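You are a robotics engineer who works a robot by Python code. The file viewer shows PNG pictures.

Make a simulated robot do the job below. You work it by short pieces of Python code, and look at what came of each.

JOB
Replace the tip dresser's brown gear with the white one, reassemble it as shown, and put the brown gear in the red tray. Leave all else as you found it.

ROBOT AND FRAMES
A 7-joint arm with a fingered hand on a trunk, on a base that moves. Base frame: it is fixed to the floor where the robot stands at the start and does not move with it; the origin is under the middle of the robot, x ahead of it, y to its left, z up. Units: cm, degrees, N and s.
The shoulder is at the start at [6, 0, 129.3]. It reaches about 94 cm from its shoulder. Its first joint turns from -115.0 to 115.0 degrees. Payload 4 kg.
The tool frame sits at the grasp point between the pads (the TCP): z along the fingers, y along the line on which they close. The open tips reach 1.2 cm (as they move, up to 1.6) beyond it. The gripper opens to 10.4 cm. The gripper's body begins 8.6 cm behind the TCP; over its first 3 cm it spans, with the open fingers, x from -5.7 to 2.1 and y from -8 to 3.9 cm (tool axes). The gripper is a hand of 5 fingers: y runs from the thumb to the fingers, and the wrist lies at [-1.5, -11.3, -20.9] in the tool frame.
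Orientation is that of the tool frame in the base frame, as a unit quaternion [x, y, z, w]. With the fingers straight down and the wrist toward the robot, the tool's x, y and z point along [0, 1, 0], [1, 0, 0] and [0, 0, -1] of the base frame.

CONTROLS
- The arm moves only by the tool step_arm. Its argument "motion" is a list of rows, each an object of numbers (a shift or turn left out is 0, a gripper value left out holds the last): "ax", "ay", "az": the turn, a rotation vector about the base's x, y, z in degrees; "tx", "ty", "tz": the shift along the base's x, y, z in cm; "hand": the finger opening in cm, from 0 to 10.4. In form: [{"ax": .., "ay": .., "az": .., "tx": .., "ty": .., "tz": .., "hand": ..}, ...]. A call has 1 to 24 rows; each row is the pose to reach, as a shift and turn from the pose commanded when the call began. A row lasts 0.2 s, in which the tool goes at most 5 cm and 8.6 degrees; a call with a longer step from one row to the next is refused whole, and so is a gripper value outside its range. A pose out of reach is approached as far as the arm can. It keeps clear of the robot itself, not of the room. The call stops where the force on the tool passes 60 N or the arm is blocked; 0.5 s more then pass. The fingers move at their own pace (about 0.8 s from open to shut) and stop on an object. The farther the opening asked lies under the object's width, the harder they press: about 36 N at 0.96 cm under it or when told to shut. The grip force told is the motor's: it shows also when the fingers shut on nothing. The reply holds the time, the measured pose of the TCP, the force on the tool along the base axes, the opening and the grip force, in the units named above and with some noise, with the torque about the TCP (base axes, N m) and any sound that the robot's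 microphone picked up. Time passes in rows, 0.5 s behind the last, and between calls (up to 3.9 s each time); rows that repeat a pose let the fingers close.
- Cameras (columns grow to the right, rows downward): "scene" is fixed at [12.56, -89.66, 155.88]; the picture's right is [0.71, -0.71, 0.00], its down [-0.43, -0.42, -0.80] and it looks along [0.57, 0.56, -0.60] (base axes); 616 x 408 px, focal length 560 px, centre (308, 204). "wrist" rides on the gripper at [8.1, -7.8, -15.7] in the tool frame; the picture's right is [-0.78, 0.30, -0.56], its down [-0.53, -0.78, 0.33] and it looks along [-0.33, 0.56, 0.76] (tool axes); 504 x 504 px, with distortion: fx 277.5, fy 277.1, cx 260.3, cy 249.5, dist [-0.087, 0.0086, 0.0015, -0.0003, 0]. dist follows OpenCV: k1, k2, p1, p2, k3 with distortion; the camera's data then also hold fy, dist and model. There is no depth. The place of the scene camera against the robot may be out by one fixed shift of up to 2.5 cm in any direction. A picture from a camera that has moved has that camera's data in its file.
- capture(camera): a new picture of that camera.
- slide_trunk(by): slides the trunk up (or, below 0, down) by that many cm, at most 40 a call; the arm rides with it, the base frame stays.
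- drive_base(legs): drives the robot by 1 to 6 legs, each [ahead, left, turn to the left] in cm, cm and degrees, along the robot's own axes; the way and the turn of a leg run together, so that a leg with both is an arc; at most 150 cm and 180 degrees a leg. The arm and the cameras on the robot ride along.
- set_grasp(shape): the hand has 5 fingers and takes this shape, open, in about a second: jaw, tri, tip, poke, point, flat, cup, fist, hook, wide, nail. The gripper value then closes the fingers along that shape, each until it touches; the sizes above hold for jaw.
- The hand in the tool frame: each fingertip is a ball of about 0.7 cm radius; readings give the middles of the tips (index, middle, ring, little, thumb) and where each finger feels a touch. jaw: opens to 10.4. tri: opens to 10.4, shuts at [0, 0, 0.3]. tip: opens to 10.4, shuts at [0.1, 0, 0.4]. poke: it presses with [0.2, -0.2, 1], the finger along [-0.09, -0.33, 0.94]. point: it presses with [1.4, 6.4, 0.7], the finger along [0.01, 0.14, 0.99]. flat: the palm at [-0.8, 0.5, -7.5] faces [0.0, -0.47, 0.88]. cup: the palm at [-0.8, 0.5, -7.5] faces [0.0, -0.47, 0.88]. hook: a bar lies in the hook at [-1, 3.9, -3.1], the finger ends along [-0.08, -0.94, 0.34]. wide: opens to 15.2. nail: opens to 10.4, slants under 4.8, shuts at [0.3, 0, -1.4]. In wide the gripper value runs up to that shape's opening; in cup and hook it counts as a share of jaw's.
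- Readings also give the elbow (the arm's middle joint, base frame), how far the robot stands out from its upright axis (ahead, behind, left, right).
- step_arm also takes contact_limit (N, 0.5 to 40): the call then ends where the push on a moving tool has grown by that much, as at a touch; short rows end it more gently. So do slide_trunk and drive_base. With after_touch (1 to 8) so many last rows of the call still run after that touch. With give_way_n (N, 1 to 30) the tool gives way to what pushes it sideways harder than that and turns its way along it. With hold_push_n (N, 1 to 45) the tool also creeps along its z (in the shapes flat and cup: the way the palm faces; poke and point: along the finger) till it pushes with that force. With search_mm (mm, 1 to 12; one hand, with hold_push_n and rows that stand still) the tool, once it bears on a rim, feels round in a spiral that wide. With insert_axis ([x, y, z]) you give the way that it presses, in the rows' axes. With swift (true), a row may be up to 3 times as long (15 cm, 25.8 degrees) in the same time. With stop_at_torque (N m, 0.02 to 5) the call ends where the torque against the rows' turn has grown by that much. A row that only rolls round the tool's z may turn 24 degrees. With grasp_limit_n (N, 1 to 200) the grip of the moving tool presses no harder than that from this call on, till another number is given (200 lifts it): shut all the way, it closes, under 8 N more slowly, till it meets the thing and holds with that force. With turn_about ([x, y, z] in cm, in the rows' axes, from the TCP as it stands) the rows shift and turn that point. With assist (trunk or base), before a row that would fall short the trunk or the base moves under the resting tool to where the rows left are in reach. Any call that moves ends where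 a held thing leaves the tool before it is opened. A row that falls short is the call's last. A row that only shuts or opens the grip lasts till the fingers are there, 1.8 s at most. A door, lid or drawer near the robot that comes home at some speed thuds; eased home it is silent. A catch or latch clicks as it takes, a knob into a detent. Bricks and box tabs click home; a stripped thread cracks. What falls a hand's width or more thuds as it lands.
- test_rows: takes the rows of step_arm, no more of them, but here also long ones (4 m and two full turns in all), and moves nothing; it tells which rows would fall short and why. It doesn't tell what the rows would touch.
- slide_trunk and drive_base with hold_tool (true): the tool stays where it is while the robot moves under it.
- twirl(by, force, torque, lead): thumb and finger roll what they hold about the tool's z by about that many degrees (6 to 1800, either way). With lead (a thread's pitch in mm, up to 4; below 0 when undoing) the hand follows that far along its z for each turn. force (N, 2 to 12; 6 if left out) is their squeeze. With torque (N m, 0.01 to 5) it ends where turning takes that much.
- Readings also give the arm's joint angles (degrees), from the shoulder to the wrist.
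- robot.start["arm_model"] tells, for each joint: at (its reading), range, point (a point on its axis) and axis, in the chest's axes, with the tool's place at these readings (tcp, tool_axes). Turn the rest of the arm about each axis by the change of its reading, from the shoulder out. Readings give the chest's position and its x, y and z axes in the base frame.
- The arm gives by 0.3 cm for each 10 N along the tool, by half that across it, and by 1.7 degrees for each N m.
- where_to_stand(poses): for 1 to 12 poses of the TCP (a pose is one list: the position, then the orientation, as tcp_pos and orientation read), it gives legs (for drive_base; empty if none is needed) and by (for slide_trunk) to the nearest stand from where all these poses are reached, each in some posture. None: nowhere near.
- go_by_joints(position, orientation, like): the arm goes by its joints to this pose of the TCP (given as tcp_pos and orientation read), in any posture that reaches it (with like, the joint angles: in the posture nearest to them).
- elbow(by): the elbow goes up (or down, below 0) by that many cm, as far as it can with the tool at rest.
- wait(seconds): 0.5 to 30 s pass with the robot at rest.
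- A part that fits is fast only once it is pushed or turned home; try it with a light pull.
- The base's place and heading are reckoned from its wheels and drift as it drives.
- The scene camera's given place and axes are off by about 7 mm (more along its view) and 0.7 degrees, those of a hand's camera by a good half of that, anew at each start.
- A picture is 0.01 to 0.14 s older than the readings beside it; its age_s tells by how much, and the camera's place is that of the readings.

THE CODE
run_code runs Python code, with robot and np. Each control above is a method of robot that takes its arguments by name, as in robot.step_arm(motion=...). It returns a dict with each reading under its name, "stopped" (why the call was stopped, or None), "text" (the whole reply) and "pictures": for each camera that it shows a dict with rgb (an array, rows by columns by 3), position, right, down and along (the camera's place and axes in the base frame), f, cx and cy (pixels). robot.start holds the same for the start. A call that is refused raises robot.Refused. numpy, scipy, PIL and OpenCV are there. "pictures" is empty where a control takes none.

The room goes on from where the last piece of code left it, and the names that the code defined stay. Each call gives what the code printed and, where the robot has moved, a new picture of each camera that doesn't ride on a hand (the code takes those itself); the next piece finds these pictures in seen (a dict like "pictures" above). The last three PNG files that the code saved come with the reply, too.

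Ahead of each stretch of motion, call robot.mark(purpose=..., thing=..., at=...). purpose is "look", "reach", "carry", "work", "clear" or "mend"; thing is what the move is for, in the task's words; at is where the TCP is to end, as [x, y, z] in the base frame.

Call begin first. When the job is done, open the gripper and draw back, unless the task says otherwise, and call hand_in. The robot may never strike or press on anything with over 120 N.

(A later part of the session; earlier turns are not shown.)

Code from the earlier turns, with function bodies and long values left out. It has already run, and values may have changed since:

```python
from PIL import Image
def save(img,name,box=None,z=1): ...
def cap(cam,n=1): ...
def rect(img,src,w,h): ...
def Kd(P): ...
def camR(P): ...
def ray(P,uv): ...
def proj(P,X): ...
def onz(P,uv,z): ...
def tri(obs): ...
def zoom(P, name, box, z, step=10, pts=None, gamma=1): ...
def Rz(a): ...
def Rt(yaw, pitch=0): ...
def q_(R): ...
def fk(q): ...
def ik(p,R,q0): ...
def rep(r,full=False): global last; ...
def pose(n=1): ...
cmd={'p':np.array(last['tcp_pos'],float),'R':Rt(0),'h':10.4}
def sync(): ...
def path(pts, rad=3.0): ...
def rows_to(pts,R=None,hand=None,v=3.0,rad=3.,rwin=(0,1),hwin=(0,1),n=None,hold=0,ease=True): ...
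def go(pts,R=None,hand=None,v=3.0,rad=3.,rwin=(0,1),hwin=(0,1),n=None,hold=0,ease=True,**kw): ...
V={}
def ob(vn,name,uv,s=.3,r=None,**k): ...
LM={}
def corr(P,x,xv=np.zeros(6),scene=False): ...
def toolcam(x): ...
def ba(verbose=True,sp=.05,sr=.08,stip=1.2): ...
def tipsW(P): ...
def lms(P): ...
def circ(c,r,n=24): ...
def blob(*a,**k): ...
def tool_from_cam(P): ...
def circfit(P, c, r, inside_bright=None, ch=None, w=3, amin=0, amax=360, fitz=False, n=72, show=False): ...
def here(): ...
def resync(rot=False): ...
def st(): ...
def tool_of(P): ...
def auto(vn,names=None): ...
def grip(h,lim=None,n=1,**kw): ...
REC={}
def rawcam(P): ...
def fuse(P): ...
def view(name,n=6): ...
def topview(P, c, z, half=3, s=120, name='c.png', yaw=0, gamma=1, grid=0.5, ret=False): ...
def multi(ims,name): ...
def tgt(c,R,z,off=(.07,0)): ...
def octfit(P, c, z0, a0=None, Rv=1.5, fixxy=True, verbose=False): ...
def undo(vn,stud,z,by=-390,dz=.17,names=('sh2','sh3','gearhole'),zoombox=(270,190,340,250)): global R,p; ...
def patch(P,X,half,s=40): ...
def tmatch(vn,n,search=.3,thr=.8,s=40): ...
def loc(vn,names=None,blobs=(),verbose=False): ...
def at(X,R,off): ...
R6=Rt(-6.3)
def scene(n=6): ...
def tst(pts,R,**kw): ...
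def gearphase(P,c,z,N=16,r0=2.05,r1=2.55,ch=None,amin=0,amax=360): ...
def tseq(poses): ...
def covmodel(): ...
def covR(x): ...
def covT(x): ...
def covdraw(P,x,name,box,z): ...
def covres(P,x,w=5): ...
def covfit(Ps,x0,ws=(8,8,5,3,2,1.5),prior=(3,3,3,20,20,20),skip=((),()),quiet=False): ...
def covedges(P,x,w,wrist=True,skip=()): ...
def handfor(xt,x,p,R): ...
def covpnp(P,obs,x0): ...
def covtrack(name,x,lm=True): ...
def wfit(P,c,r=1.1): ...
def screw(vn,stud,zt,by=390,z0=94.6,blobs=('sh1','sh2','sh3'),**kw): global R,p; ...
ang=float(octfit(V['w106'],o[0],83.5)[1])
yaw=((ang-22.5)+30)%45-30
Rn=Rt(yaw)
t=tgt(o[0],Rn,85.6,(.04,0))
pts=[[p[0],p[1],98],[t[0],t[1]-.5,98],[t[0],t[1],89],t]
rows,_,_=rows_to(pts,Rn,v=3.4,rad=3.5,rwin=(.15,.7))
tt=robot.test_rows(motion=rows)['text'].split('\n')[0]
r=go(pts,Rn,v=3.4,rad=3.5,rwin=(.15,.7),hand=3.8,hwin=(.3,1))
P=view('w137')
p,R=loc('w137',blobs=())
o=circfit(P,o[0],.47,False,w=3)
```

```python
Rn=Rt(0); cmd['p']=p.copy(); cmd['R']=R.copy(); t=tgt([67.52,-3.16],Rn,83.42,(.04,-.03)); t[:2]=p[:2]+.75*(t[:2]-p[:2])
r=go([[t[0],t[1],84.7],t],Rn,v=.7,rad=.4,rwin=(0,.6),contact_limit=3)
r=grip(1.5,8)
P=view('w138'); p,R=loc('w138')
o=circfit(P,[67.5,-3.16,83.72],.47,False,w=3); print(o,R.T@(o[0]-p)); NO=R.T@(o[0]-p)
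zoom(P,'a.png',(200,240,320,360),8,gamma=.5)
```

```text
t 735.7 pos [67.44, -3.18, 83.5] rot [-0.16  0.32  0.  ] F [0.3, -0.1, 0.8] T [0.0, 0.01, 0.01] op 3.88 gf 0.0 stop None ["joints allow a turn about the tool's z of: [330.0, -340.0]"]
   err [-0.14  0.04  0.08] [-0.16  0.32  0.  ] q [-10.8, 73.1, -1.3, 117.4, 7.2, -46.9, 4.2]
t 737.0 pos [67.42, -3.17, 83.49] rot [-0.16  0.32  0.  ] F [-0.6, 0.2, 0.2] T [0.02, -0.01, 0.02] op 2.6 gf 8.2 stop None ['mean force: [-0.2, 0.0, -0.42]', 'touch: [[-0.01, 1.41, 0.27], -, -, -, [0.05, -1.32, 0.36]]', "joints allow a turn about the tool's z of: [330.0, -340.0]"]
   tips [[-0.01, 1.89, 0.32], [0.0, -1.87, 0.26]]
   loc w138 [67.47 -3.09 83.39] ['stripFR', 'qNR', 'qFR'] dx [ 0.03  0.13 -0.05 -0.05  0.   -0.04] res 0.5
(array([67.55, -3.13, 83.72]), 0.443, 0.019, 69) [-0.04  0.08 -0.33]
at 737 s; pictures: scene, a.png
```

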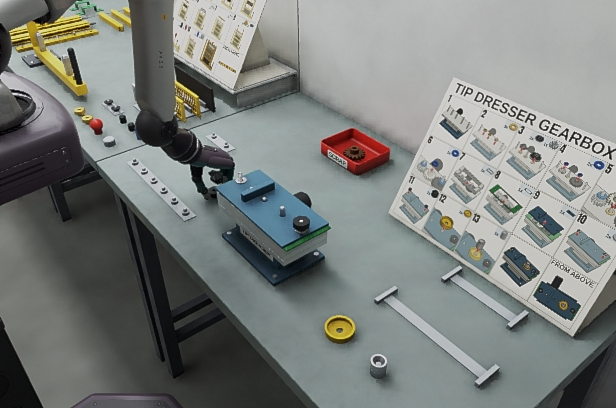

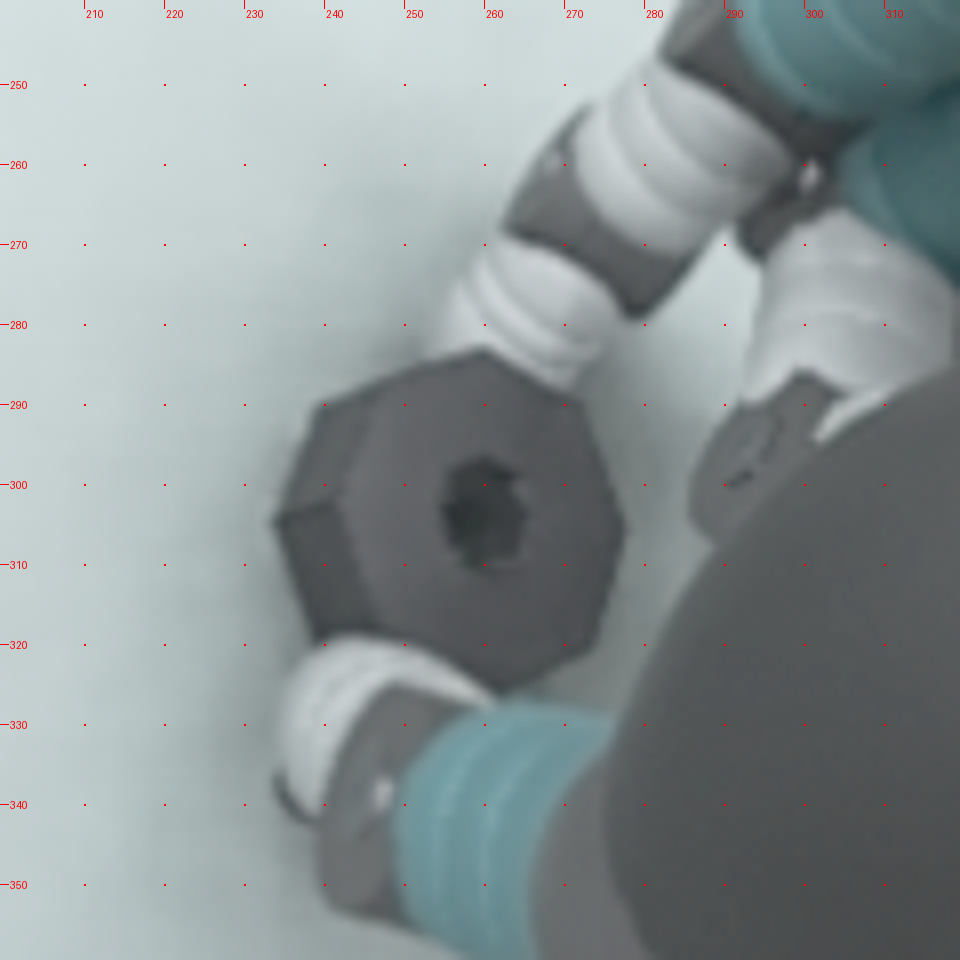

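```python
cmd['p']=p.copy(); NO=np.array([-.04,.06,-.33])
t=at([65.99,-15.35,96.65],Rn,NO); print(t)
robot.mark(purpose='carry',thing='left black nut',at=[float(t[0]),float(t[1]),94.85])
pts=[[67.4,-3.6,97],[t[0],t[1]+1,98],[t[0],t[1],97.4],t]
r=go(pts,Rn,v=2.4,rad=4); print(r['fingertips'][0],r['fingertips'][4])
P=view('w139'); p,R=loc('w139',blobs=('sh1','sh2')); c0=p+R@NO
o=circfit(P,c0,.46,False,w=3); print(o,R.T@(o[0]-p))
print(circfit(P,[65.99,-15.35,92.97],1.1,None,w=2,amin=60,amax=200), circfit(V['w114'],[65.99,-15.35,92.97],1.1,None,w=2,amin=60,amax=200))
zoom(P,'a.png',(200,240,320,360),8,gamma=.5,pts=np.r_[proj(P,circ(LM['studL'],.3,10)),proj(P,circ([65.99,-15.35,92.97],1.1,20))])
S=scene(); zoom(S,'b.png',(205,135,275,205),14,step=0,gamma=.7,pts=np.r_[proj(S,o[0]),proj(S,LM['studL'])])
```

```text
[ 65.93 -15.31  96.32]
t 740.6 pos [65.91, -15.37, 96.37] rot [-0.16  0.32  0.  ] F [0.9, -0.2, -0.4] T [0.02, 0.02, -0.01] op 2.52 gf 8.3 stop None ['touch: [[0.09, 1.42, 0.43], -, -, -, [-0.02, -1.29, 0.3]]', "joints allow a turn about the tool's z of: [60.0, -330.0]"]
   err [-0.02 -0.06  0.05] [-0.16  0.32  0.  ] q [13.4, 47.5, -3.8, 131.4, -19.9, -36.6, 4.9]
[0.14, 1.91, 0.38] [0.0, -1.87, 0.26]
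   loc w139 [ 65.97 -15.34  96.35] ['stripNR', 'stripFR', 'qNR', 'qFR', 'sh3'] dx [ 0.01  0.01 -0.02 -0.04  0.03 -0.07] res 0.9
(array([ 66.02, -15.34,  96.68]), 0.416, 0.018, 66) [ 0.    0.05 -0.33]
(array([ 66.01, -15.39,  92.97]), 1.075, 0.008, 72) (array([ 65.99, -15.37,  92.97]), 1.048, 0.007, 66)
at 741 s; pictures: scene, a.png, b.png
```

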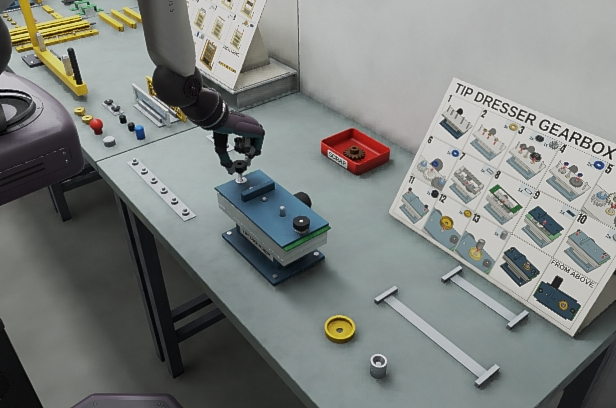

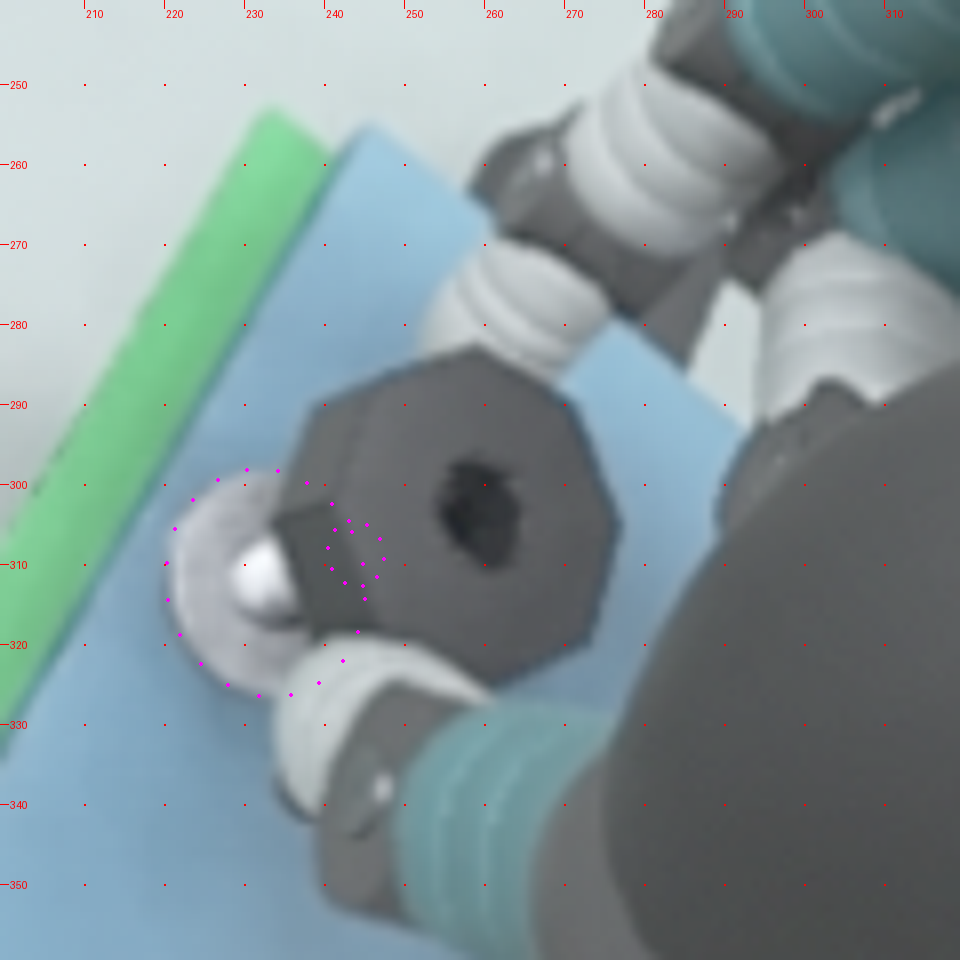

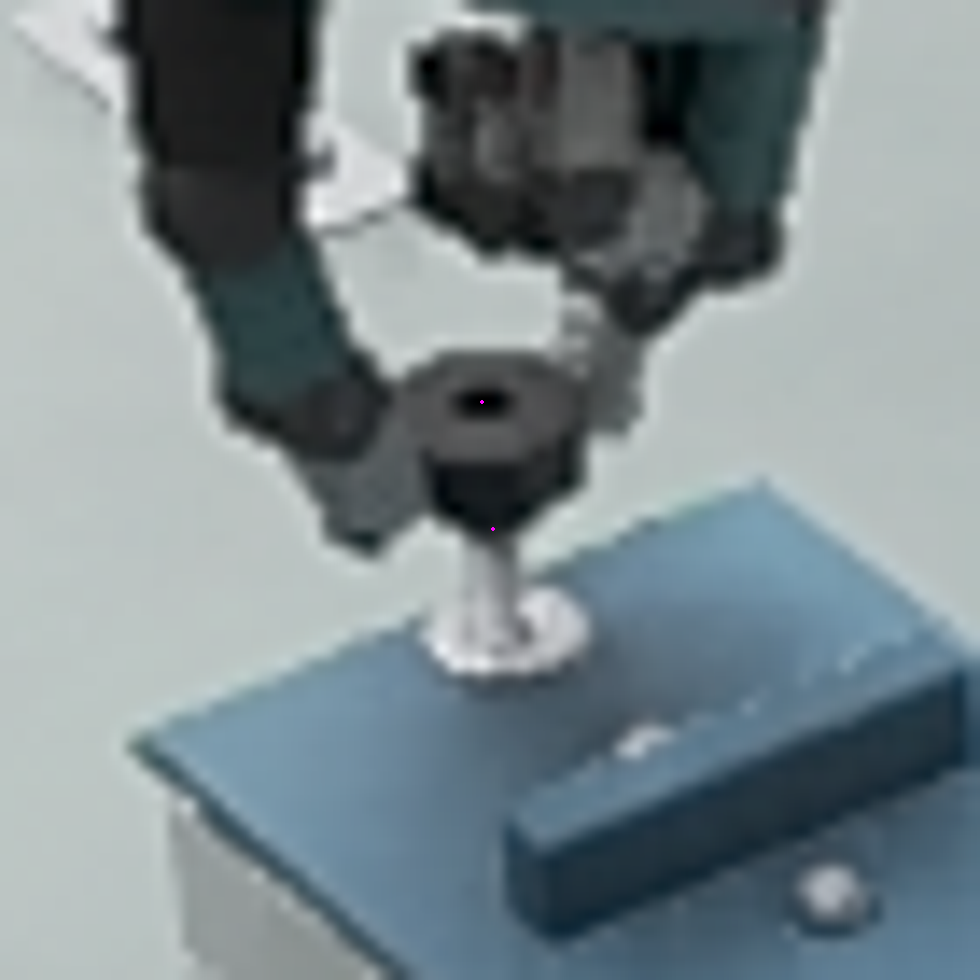

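```python
cmd['p']=p.copy()
t=p+[-.01,-.02,0]; t[2]=94.6
r=go(t,v=.2,ease=False,contact_limit=3); print(r['fingertips'][0],r['fingertips'][4])
P=view('w140'); p,R=loc('w140',blobs=('sh1','sh2')); c0=p+R@NO
o=circfit(P,c0,.46,False,w=3); print(o,R.T@(o[0]-p),[float(a) for a in octfit(P,LM['studL'],94.9)])
zoom(P,'a.png',(200,240,320,360),8,gamma=.5,pts=np.r_[proj(P,circ(LM['studL'],.3,10)),proj(P,circ([65.99,-15.35,92.97],1.1,20))])
```

```text
t 743.1 pos [66.0, -15.35, 94.88] rot [-0.16  0.32  0.  ] F [-1.0, 2.4, -0.6] T [0.01, 0.01, 0.02] op 2.49 gf 7.6 stop stopped in row 9: the force on the tool changed by as much as was asked; the commanded pose now lies on the row's line, as far along as the tool got ['touch: [[0.08, 1.38, 0.44], -, -, -, [0.09, -1.45, 0.32]]', "joints allow a turn about the tool's z of: [60.0, -330.0]", "stopped in row 9: the force on the tool changed by as much as was asked; the commanded pose now lies on the row's line, as far along as the tool got"]
   err [0.04 0.01 0.28] [-0.16  0.32  0.  ] q [13.2, 50.7, -4.0, 130.3, -19.2, -38.6, 4.3]
[0.14, 1.91, 0.38] [0.07, -1.89, 0.28]
   loc w140 [ 66.01 -15.36  94.87] ['boltNL', 'stripNR', 'stripFR', 'qNR', 'qFR'] dx [ 0.02 -0.01  0.04 -0.01  0.04 -0.13] res 0.8
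(array([ 66.04, -15.27,  95.2 ]), 0.426, 0.016, 68) [ 0.09  0.03 -0.33] [95.273, -20.7, 1.482, 3.86]
at 743 s; pictures: scene, a.png
```

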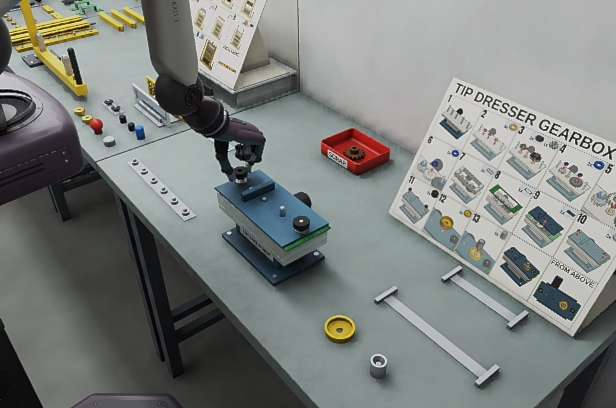

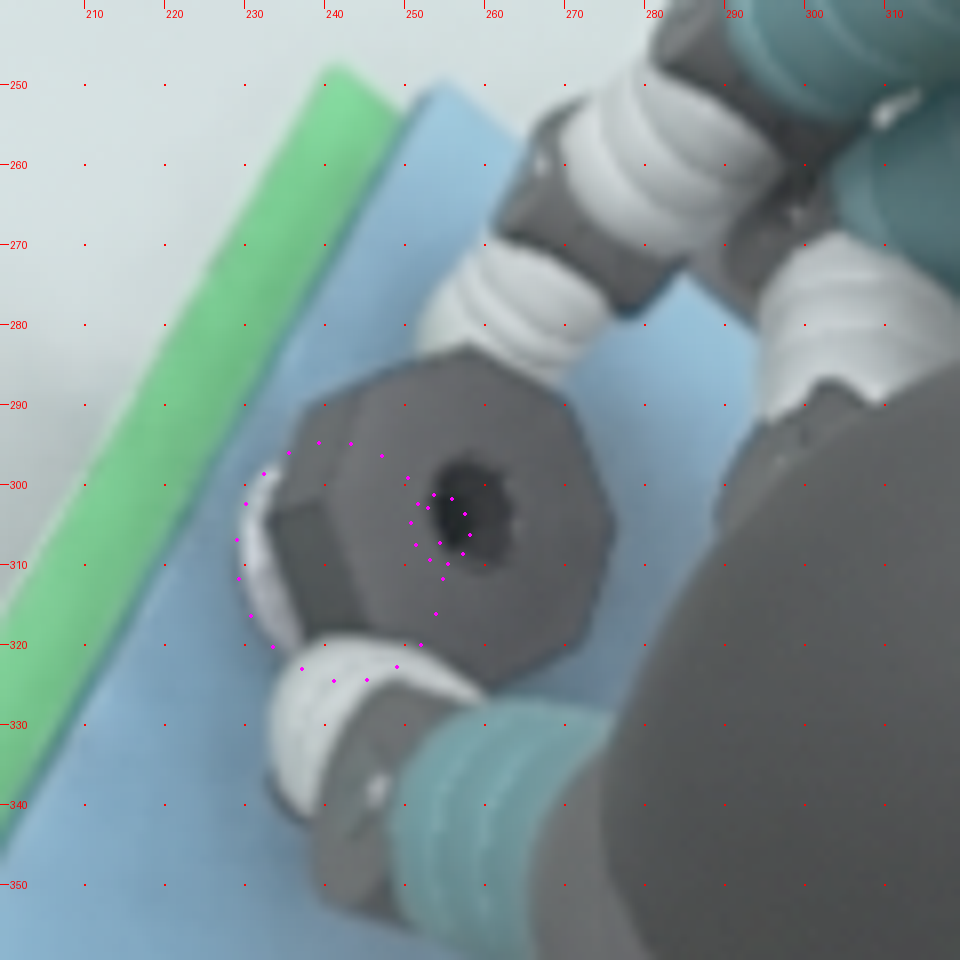

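```python
robot.mark(purpose='work',thing='left black nut',at=[66.0,-15.4,94.35])
r,o=screw('w141','studL',None,blobs=('sh1','sh2'))
if o[0]<95.17:
    r,o=screw('w142','studL',94.55,blobs=('sh1','sh2'))
```

```text
t 763.6 pos [65.98, -15.38, 94.84] rot [-0.16  0.32  0.  ] F [0.2, 0.2, -0.1] T [-0.01, 0.01, -0.02] op 2.78 gf 0.0 stop None ['fingers rolled: 395.0', 'strokes: 10']
   loc w141 [ 65.97 -15.4   94.82] ['boltNL', 'stripNR', 'stripFR', 'qNR', 'qFR', 'sh3'] dx [ 0.01 -0.02  0.03 -0.03  0.06 -0.08] res 1.1
   nut [95.081, -12.7, 1.496, 3.02]
t 764.3 pos [65.95, -15.47, 94.51] rot [-0.16  0.32  0.  ] F [-0.4, -0.4, 0.0] T [0.03, -0.01, -0.02] op 3.21 gf 0.1 stop None ["joints allow a turn about the tool's z of: [60.0, -330.0]"]
   err [-0.06 -0.07 -0.04] [-0.16  0.32  0.  ] q [13.3, 51.3, -4.0, 130.0, -19.1, -38.9, 4.2]
t 787.0 pos [65.93, -15.44, 94.46] rot [-0.16  0.32  0.  ] F [0.9, 0.2, 0.2] T [-0.01, 0.01, 0.02] op 3.08 gf 0.0 stop None ['mean force: [-0.3, 0.15, 0.03]', 'fingers rolled: 389.0', 'strokes: 10']
   loc w142 [ 66.   -15.44  94.53] ['stripNR', 'stripFR', 'qNR', 'qFR'] dx [ 0.01  0.04  0.04 -0.06  0.04 -0.08] res 0.8
   nut [94.886, 4.3, 1.521, 3.07]
at 787 s; pictures: scene, a.png
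```

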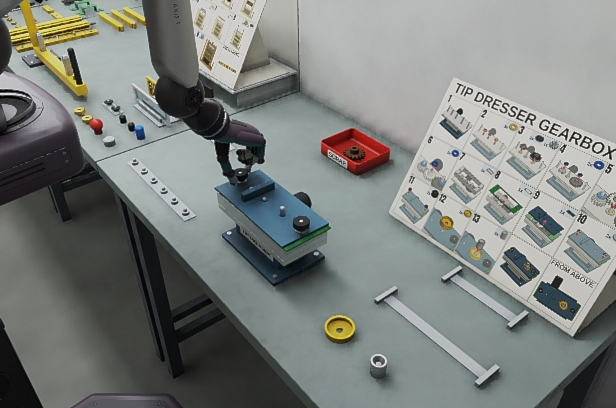

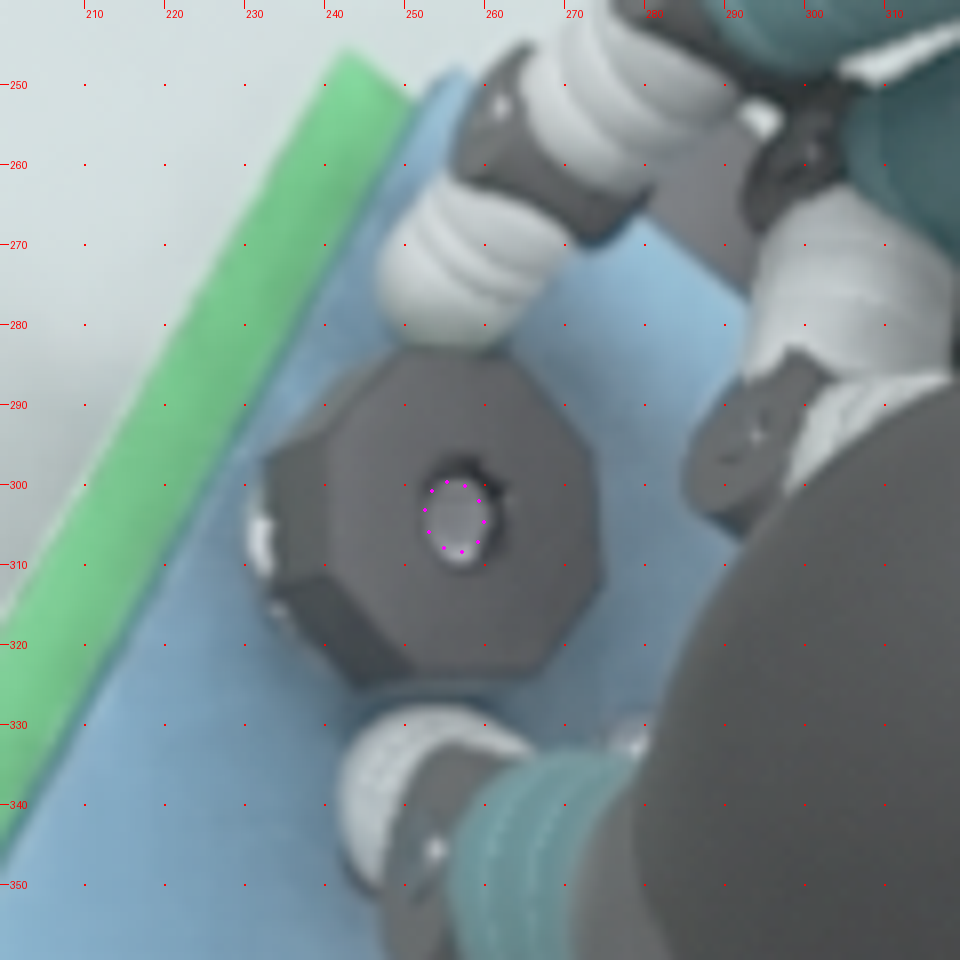

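```python
r,o=screw('w143','studL',94.38,by=480,blobs=('sh1','sh2'),torque=.12)
```

```text
t 787.8 pos [65.86, -15.43, 94.42] rot [-0.16  0.32  0.  ] F [0.1, -0.4, -0.6] T [0.02, -0.01, 0.0] op 3.3 gf 0.0 stop None ["joints allow a turn about the tool's z of: [60.0, -330.0]"]
   err [-0.15 -0.02  0.04] [-0.16  0.32  0.  ] q [13.1, 51.8, -4.1, 130.0, -18.9, -39.3, 4.1]
t 808.3 pos [65.99, -15.48, 94.35] rot [-0.16  0.32  0.  ] F [0.5, -0.1, -0.8] T [0.02, 0.0, 0.02] op 3.74 gf 0.0 stop the twist at the wrist rose to the torque asked for ['mean force: [0.72, -0.33, 0.09]', 'fingers rolled: 353.0', 'strokes: 9', 'stopped: the twist at the wrist rose to the torque asked for']
   loc w143 [ 66.01 -15.44  94.4 ] ['stripNR', 'stripFR', 'qNR', 'qFR'] dx [ 0.03  0.04  0.04 -0.05  0.05 -0.06] res 0.8
   nut [94.743, -3.7, 1.524, 3.13]
at 808 s; pictures: scene, a.png
```

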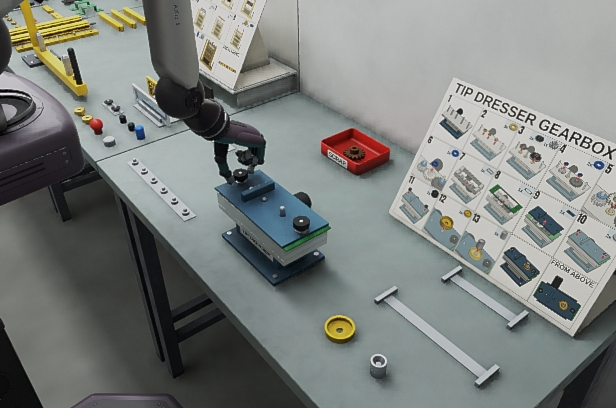

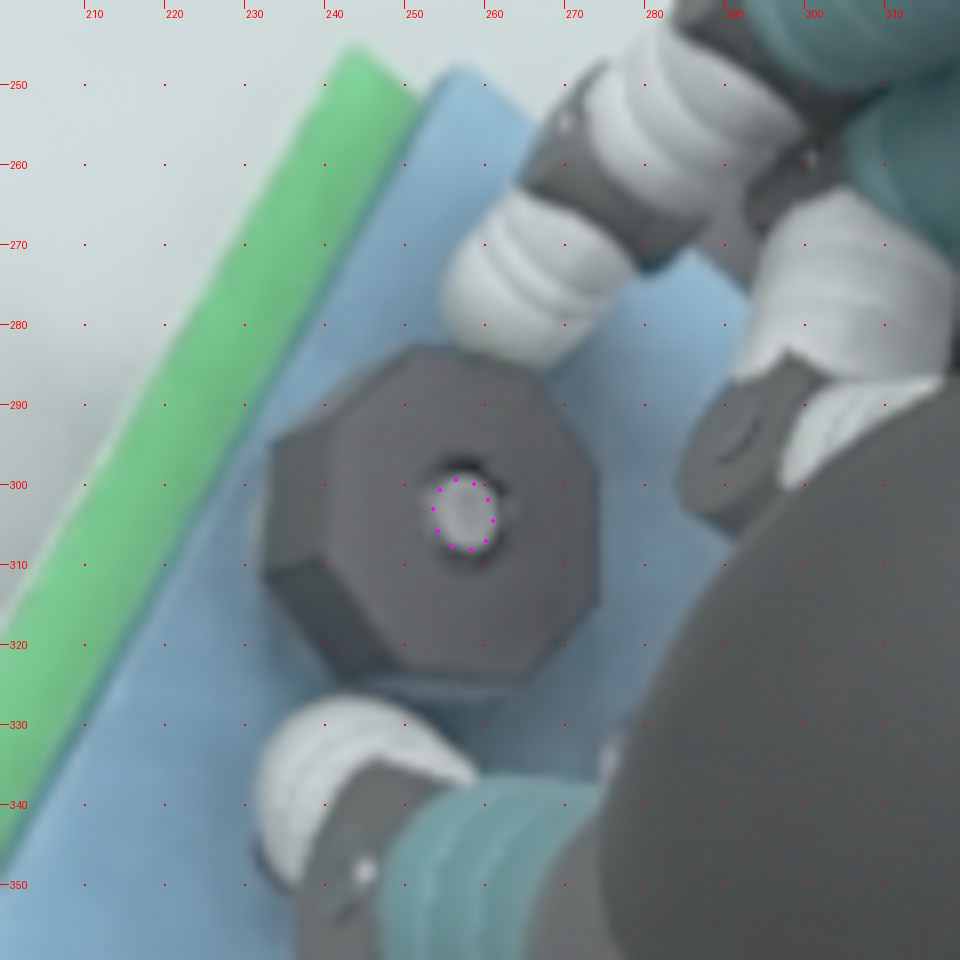

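```python
for nm,key,stud,now in (('L','nutL_start','studL','w143'),('R','nutR_start','studR','w136')):
    vs=[v for v in V if int(v[1:])<60 and np.linalg.norm(tool_of(V[v])[0]-REC[key][0])<3.0] if True else []
    print(nm,vs)
    for v in vs[:3]+[now]:
        P=V[v]
        try:
            st=circfit(P,LM[stud],.29,True,w=1.5); o=octfit(P,st[0],94.5)
            print('  ',v,tool_of(P)[0],'stud',st[0],st[1],'nut z',float(o[0]),'ang',float(o[1]),'R',float(o[2]))
        except Exception as e: print(v,e)
```

```text
Traceback (most recent call last):
  File "code183", line 2, in <module>
    vs=[v for v in V if int(v[1:])<60 and np.linalg.norm(tool_of(V[v])[0]-REC[key][0])<3.0] if True else []
                        ~~~^^^^^^^
ValueError: invalid literal for int() with base 10: ''
at 808 s; pictures: none, as the robot has not moved
```

```python
import re
ims=[]
for nm,key,stud,now in (('L','nutL_start','studL','w143'),('R','nutR_start','studR','w136')):
    vs=[v for v in V if re.fullmatch(r'w\d+',v) and int(v[1:])<60 and np.linalg.norm(tool_of(V[v])[0]-REC[key][0])<3.0]
    print(nm,vs)
    for v in vs[:3]+[now]:
        P=V[v]
        try:
            st=circfit(P,LM[stud],.29,True,w=1.5); o=octfit(P,st[0],94.5)
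            print('  ',v,tool_of(P)[0],'stud',st[0],st[1],'nut z',float(o[0]),'ang',float(o[1]),'R',float(o[2]))
        except Exception as e: print(v,e)
        ims.append(topview(P,LM[stud],LM[stud][2],2.2,80,gamma=.5,ret=True))
W=Image.new('RGB',(352*4,352*2))
for i,im in enumerate(ims): W.paste(im,((i%4)*352,(i//4)*352))
W.save('a.png')
```

```text
L ['w26', 'w27', 'w28', 'w29', 'w30', 'w31', 'w33', 'w34', 'w35', 'w36', 'w37', 'w38', 'w39']
   w26 [ 66.1  -15.25  96.97] stud [ 66.   -15.36  94.64] 0.312 nut z 94.73 ang -9.8 R 1.488
   w27 [ 66.   -15.46  94.38] stud [ 66.01 -15.37  94.64] 0.308 nut z 94.71 ang -1.6 R 1.499
   w28 [ 65.99 -15.52  94.35] stud [ 66.05 -15.49  94.64] 0.313 nut z 94.86 ang 8.8 R 1.533
   w143 [ 66.01 -15.44  94.4 ] stud [ 66.03 -15.37  94.64] 0.307 nut z 94.685 ang -3.6 R 1.529
R ['w17', 'w18', 'w19', 'w20', 'w21', 'w22', 'w23', 'w24', 'w41', 'w42', 'w43']
   w17 [ 63.91 -34.51  97.25] stud [ 63.87 -34.46  94.73] 0.316 nut z 94.788 ang -1.2 R 1.493
   w18 [ 63.94 -34.54  94.33] stud [ 63.88 -34.48  94.73] 0.307 nut z 94.792 ang -4.8 R 1.486
   w19 [ 63.96 -34.6   94.33] stud [ 63.88 -34.43  94.73] 0.314 nut z 94.848 ang -7.9 R 1.475
   w136 [ 63.72 -34.44  94.35] stud [ 63.89 -34.45  94.73] 0.311 nut z 94.763 ang 9.4 R 1.484
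at 808 s; pictures: a.png
```

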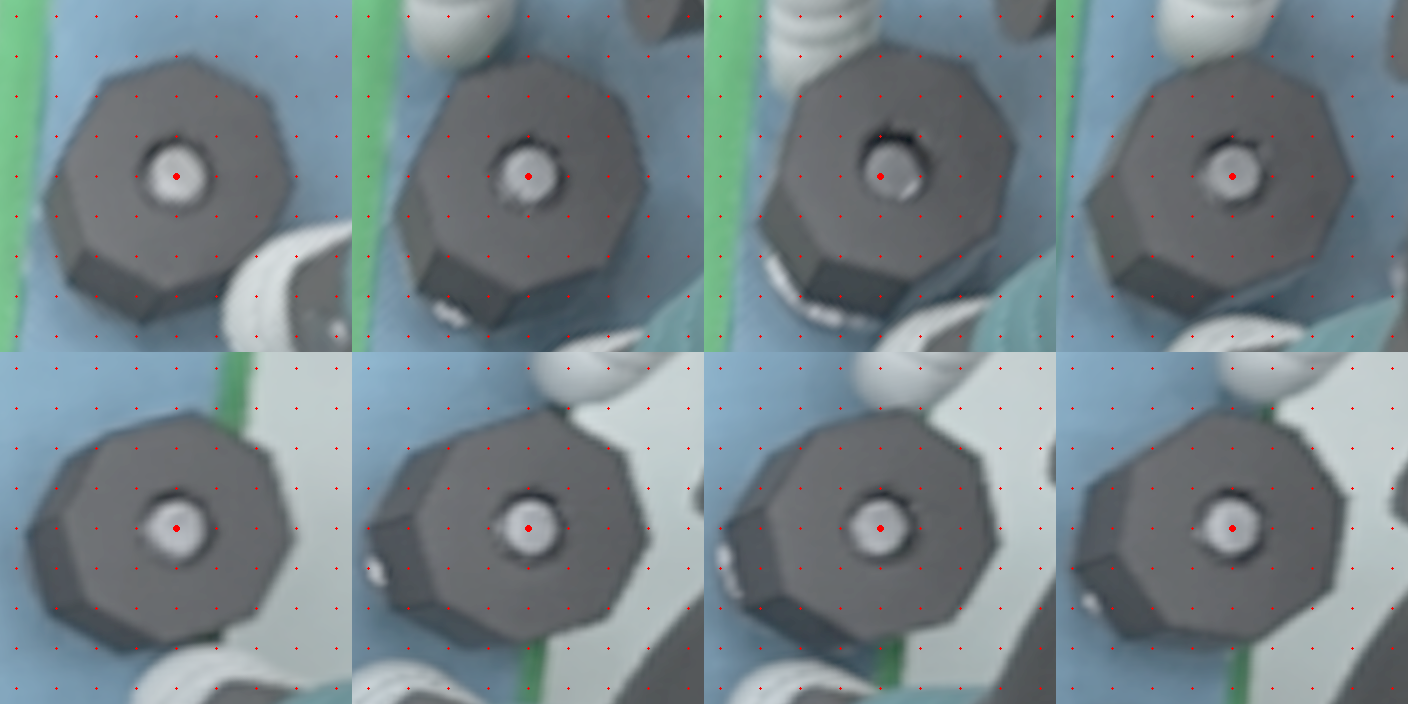

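```python
p,R=tool_of(V['w143']); cmd['p']=p.copy(); cmd['R']=R.copy()
t=tgt([58.92,-48.5],R6,85.8,(.04,0))
robot.mark(purpose='reach',thing='yellow cup',at=[float(t[0]),float(t[1]),83.35])
pts=[[p[0],p[1],98.3],[t[0]+.5,t[1]+2,98.3],[t[0],t[1],90],t]
rows,_,_=rows_to(pts,R6,v=3.4,rad=3.5,rwin=(.15,.7)); tt=robot.test_rows(motion=rows)['text'].split('\n')[0]; print(len(rows),tt)
r=go(pts,R6,v=3.4,rad=3.5,rwin=(.15,.7),hand=6.3,hwin=(.2,1)); print(r['fingertips'][0],r['fingertips'][4])
P=view('w144'); p,R=loc('w144',blobs=())
o=circfit(P,[58.92,-48.5,83.3],2.5,True,ch=[1,1,-2],w=4,amin=-90,amax=90); print(o,R.T@(o[0]-p))
zoom(P,'a.png',(170,230,330,390),6,pts=proj(P,circ(o[0],2.5,30)))
```

```text
19 every row is in reach
t 813.3 pos [58.95, -48.42, 85.73] rot [-0.41 -0.24 -6.16] F [-1.0, 0.2, -0.6] T [0.01, 0.01, 0.02] op 6.13 gf 0.1 stop None ["joints allow a turn about the tool's z of: [240.0, -290.0]"]
   err [ 0.03  0.12 -0.07] [-0.42 -0.22  0.14] q [60.8, 71.1, -5.7, 92.0, -79.5, -35.8, 29.4]
[0.01, 3.92, 0.37] [-0.02, -4.03, 0.31]
   loc w144 [ 58.99 -48.43  85.75] [] dx [0. 0. 0. 0. 0. 0.] res 0.0
(array([ 58.91, -48.44,  83.3 ]), 2.515, 0.006, 72) [-0.01 -0.1   2.45]
at 813 s; pictures: scene, a.png
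```

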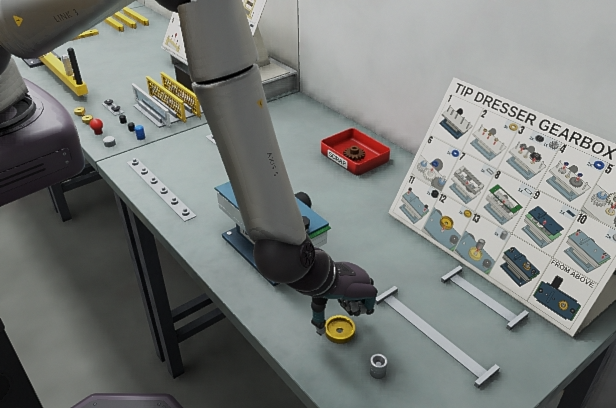

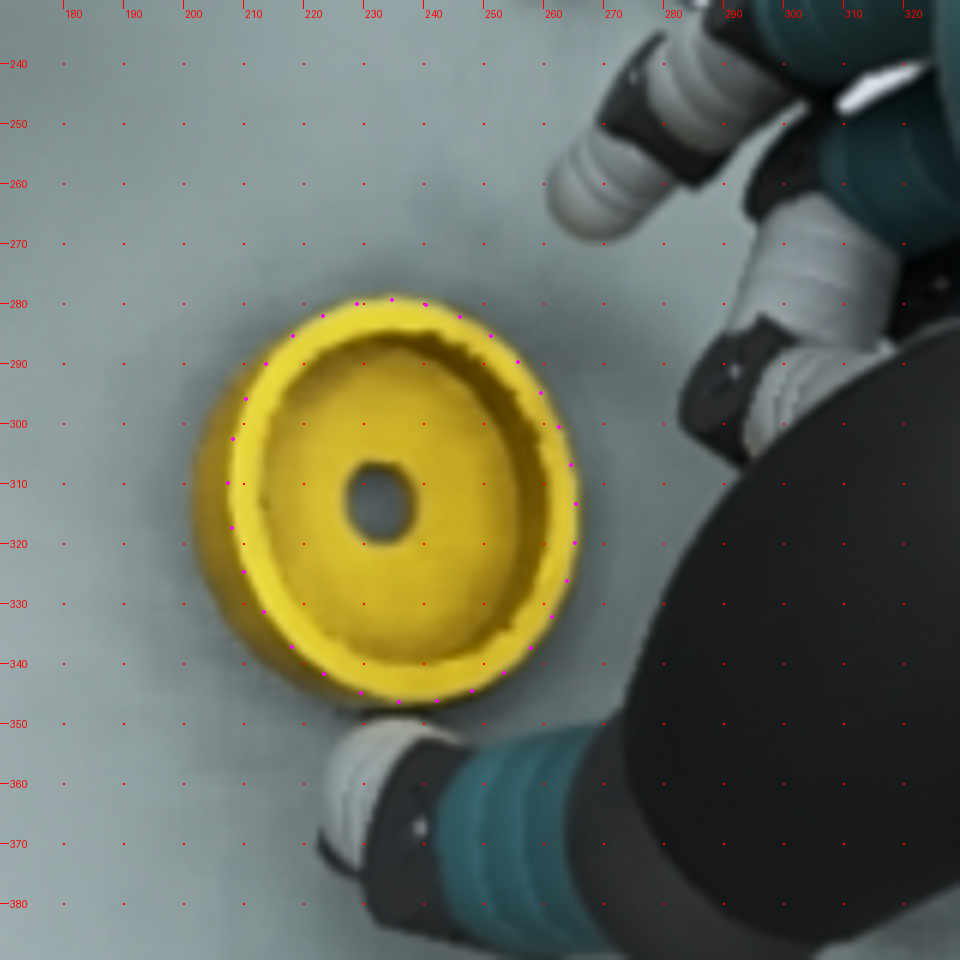

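```python
cmd['p']=p.copy(); t=tgt(o[0],R6,83.33,(.02,-.05)); t[:2]=p[:2]+.7*(t[:2]-p[:2])
r=go([[t[0],t[1],84.7],t],v=.6,rad=.4,contact_limit=2.5)
r=grip(3.4,4.5)
P=view('w145'); p,R=loc('w145',blobs=())
o=circfit(P,[58.92,-48.45,83.3],2.5,True,ch=[1,1,-2],w=4,amin=20,amax=160); o2=circfit(P,[58.92,-48.45,82.45],.5,False,ch=[1,1,-2],w=3); print(o,R.T@(o[0]-p),o2,R.T@(o2[0]-p))
zoom(P,'a.png',(170,230,330,390),6,pts=proj(P,circ(o[0],2.5,30)))
```

```text
t 815.0 pos [58.78, -48.37, 83.5] rot [-0.32 -0.16 -6.16] F [-0.5, -0.6, -0.8] T [0.01, 0.0, -0.01] op 6.13 gf 0.1 stop None ["joints allow a turn about the tool's z of: [240.0, -290.0]"]
   err [-0.19  0.08  0.17] [-0.33 -0.14  0.14] q [61.1, 74.9, -5.5, 89.4, -77.9, -35.9, 27.6]
t 816.3 pos [58.78, -48.37, 83.48] rot [-0.32 -0.16 -6.16] F [-0.1, -0.2, -0.4] T [0.02, 0.02, -0.04] op 4.45 gf 4.7 stop None ['mean force: [-0.03, -0.29, -0.08]', 'touch: [[-0.05, 2.29, 0.41], -, -, -, [0.0, -2.46, 0.32]]', "joints allow a turn about the tool's z of: [240.0, -290.0]"]
   tips [[0.01, 2.85, 0.46], [-0.05, -3.19, 0.22]]
   loc w145 [ 58.88 -48.43  83.45] [] dx [0. 0. 0. 0. 0. 0.] res 0.0
(array([ 58.78, -48.4 ,  83.3 ]), 2.499, 0.005, 70) [ 0.03 -0.11  0.15] (array([ 58.78, -48.41,  82.45]), 0.522, 0.008, 72) [ 0.02 -0.11  1.  ]
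at 816 s; pictures: scene, a.png
```

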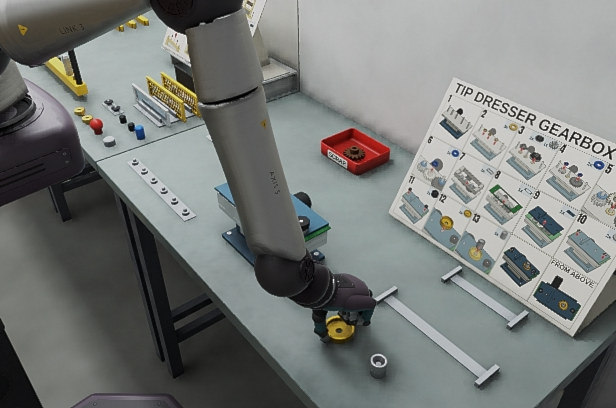

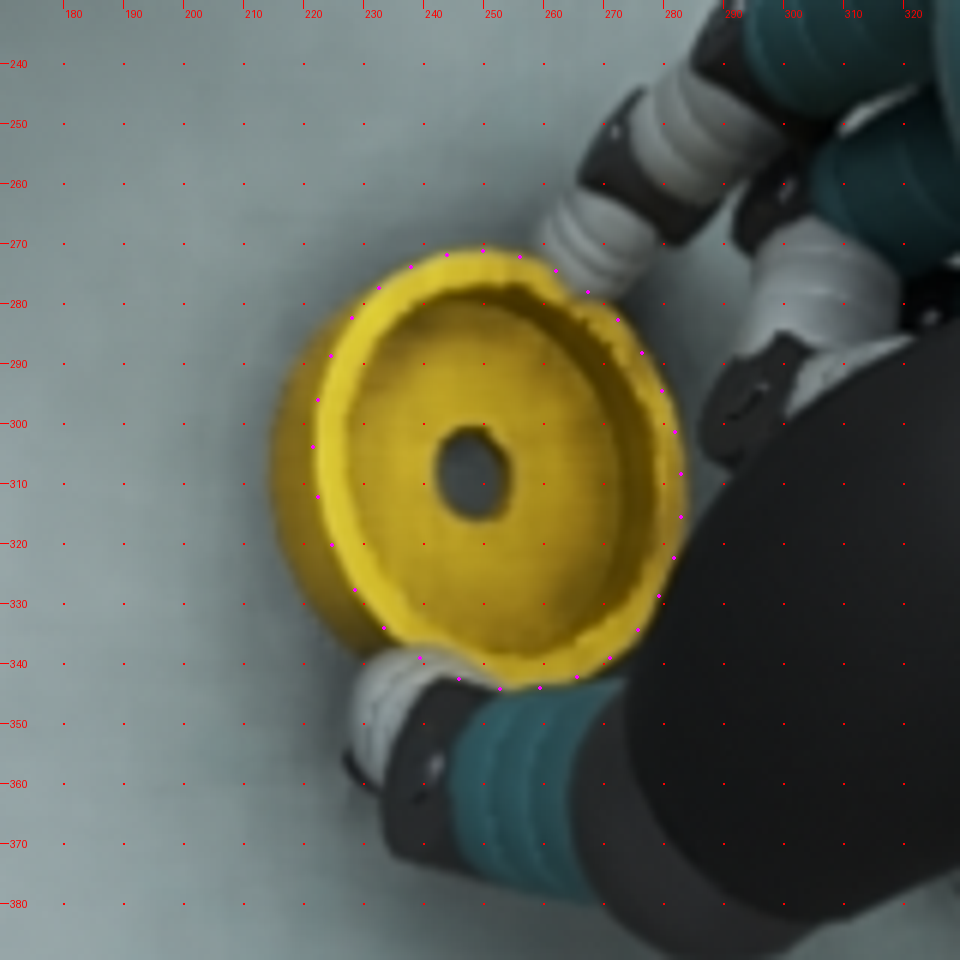

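```python
cmd['p']=p.copy(); CO=np.array([.02,-.11,1.0])
t=at([64.48,-29.03,95.15],R6,CO); print(t)
robot.mark(purpose='carry',thing='yellow cup',at=[float(t[0]),float(t[1]),94.05])
r=go([p+[0,0,.4],p+[0,0,1.8]],v=.6,ease=False); print(r['fingertips'][0],r['fingertips'][4])
P=view('w146'); p,R=loc('w146',blobs=()); o2=circfit(P,p+R@CO,.52,False,ch=[1,1,-2],w=3); d=R.T@(o2[0]-p); print(d)
if np.linalg.norm(d-CO)<.15 and r['opening']>3.5:
    cmd['p']=p.copy()
    pts=[[59,-47.5,97.5],[t[0],t[1]-1,98],[t[0],t[1],97.2],t]
    r=go(pts,R6,v=2.4,rad=4); print(r['fingertips'][0],r['fingertips'][4])
    P=view('w147'); p,R=loc('w147',blobs=('sh1','sh2','studL'))
    o2=circfit(P,p+R@CO,.52,False,ch=[1,1,-2],w=3); o=circfit(P,p+R@(CO-[0,0,.85]),2.5,True,ch=[1,1,-2],w=4,amin=20,amax=160); print(o2,R.T@(o2[0]-p),o)
zoom(P,'a.png',(190,250,310,370),8,pts=proj(P,circ(LM['sh3'],.3,10)))
```

```text
[ 64.59 -29.06  96.15]
t 817.4 pos [58.87, -48.59, 85.22] rot [-0.32 -0.16 -6.16] F [0.3, -0.5, -0.4] T [-0.01, 0.0, 0.01] op 4.45 gf 4.8 stop None ['touch: [[-0.03, 2.26, 0.43], -, -, -, [0.02, -2.55, 0.32]]', "joints allow a turn about the tool's z of: [240.0, -290.0]"]
   err [-0.01 -0.16 -0.03] [-0.33 -0.14  0.14] q [60.8, 72.1, -5.9, 91.3, -79.2, -36.1, 29.0]
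[0.01, 2.85, 0.46] [-0.05, -3.19, 0.22]
   loc w146 [ 58.82 -48.57  85.19] [] dx [0. 0. 0. 0. 0. 0.] res 0.0
[ 0.01 -0.11  1.  ]
t 821.5 pos [64.53, -28.88, 96.17] rot [-0.41 -0.24 -6.16] F [-0.2, 0.2, -0.8] T [-0.04, 0.01, -0.01] op 4.44 gf 4.4 stop None ['touch: [[0.04, 2.24, 0.4], -, -, -, [0.05, -2.49, 0.34]]', "joints allow a turn about the tool's z of: [70.0, -320.0]"]
   err [-0.06  0.18  0.02] [-0.42 -0.22  0.14] q [35.7, 48.8, -4.7, 123.5, -42.7, -33.2, 12.6]
[0.01, 2.85, 0.46] [-0.05, -3.19, 0.22]
   loc w147 [ 64.65 -28.98  96.15] ['boltNL', 'sh1', 'sh2', 'studL'] dx [ 0.03 -0.04 -0.03  0.02  0.03  0.02] res 0.6
(array([ 64.58, -28.93,  95.15]), 0.503, 0.008, 72) [ 0.05 -0.08  1.  ] (array([ 64.58, -28.92,  96.  ]), 2.505, 0.004, 65)
at 822 s; pictures: scene, a.png
```

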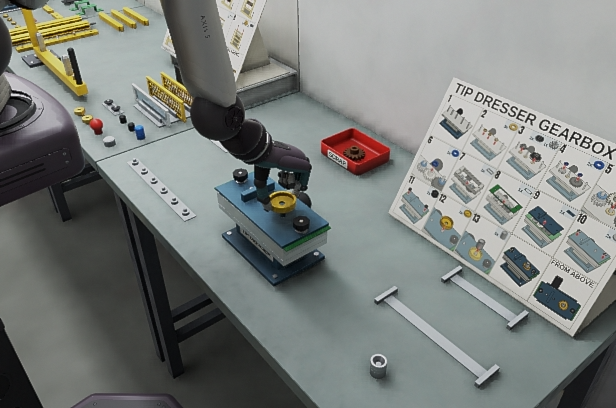

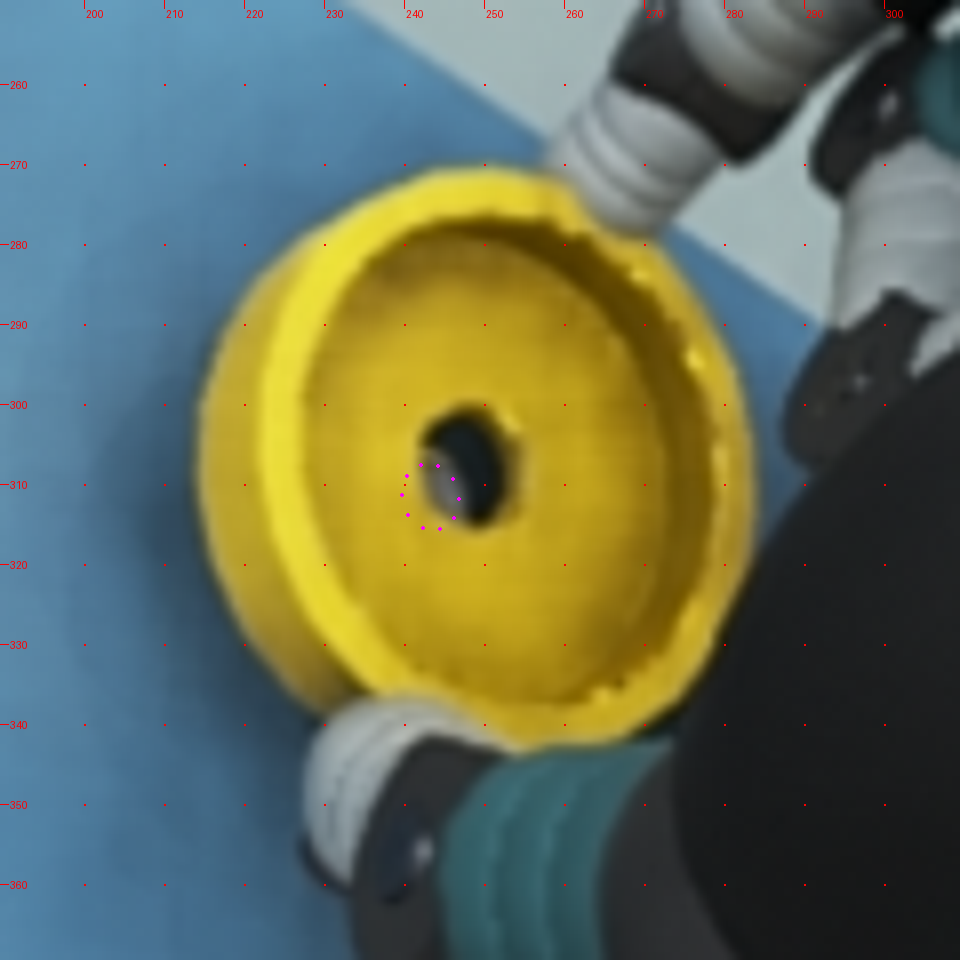

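```python
cmd['p']=p.copy()
r=go(p+[-.03,-.05,-.5],n=3,ease=False,contact_limit=2)
P=view('w148'); p,R=loc('w148',blobs=('sh1','sh2','studL'))
o2=circfit(P,p+R@CO,.52,False,ch=[1,1,-2],w=3); print(o2,R.T@(o2[0]-p))
zoom(P,'a.png',(225,283,275,333),20,gamma=.7,pts=proj(P,circ(LM['sh3'],.3,10)))
```

```text
t 822.8 pos [64.63, -28.99, 95.59] rot [-0.41 -0.24 -6.16] F [-0.3, -0.4, -0.2] T [-0.01, 0.01, -0.03] op 4.44 gf 4.8 stop None ['touch: [[0.06, 2.31, 0.42], -, -, -, [-0.02, -2.43, 0.32]]', "joints allow a turn about the tool's z of: [70.0, -320.0]"]
   err [ 0.01  0.04 -0.06] [-0.42 -0.22  0.14] q [35.6, 49.8, -4.9, 123.2, -42.2, -33.9, 12.0]
   loc w148 [ 64.63 -28.99  95.63] ['boltNL', 'sh1', 'sh2', 'studL'] dx [-0.05 -0.02 -0.    0.03 -0.   -0.01] res 0.7
(array([ 64.56, -28.96,  94.63]), 0.514, 0.008, 72) [ 0.03 -0.08  1.  ]
at 823 s; pictures: scene, a.png
```

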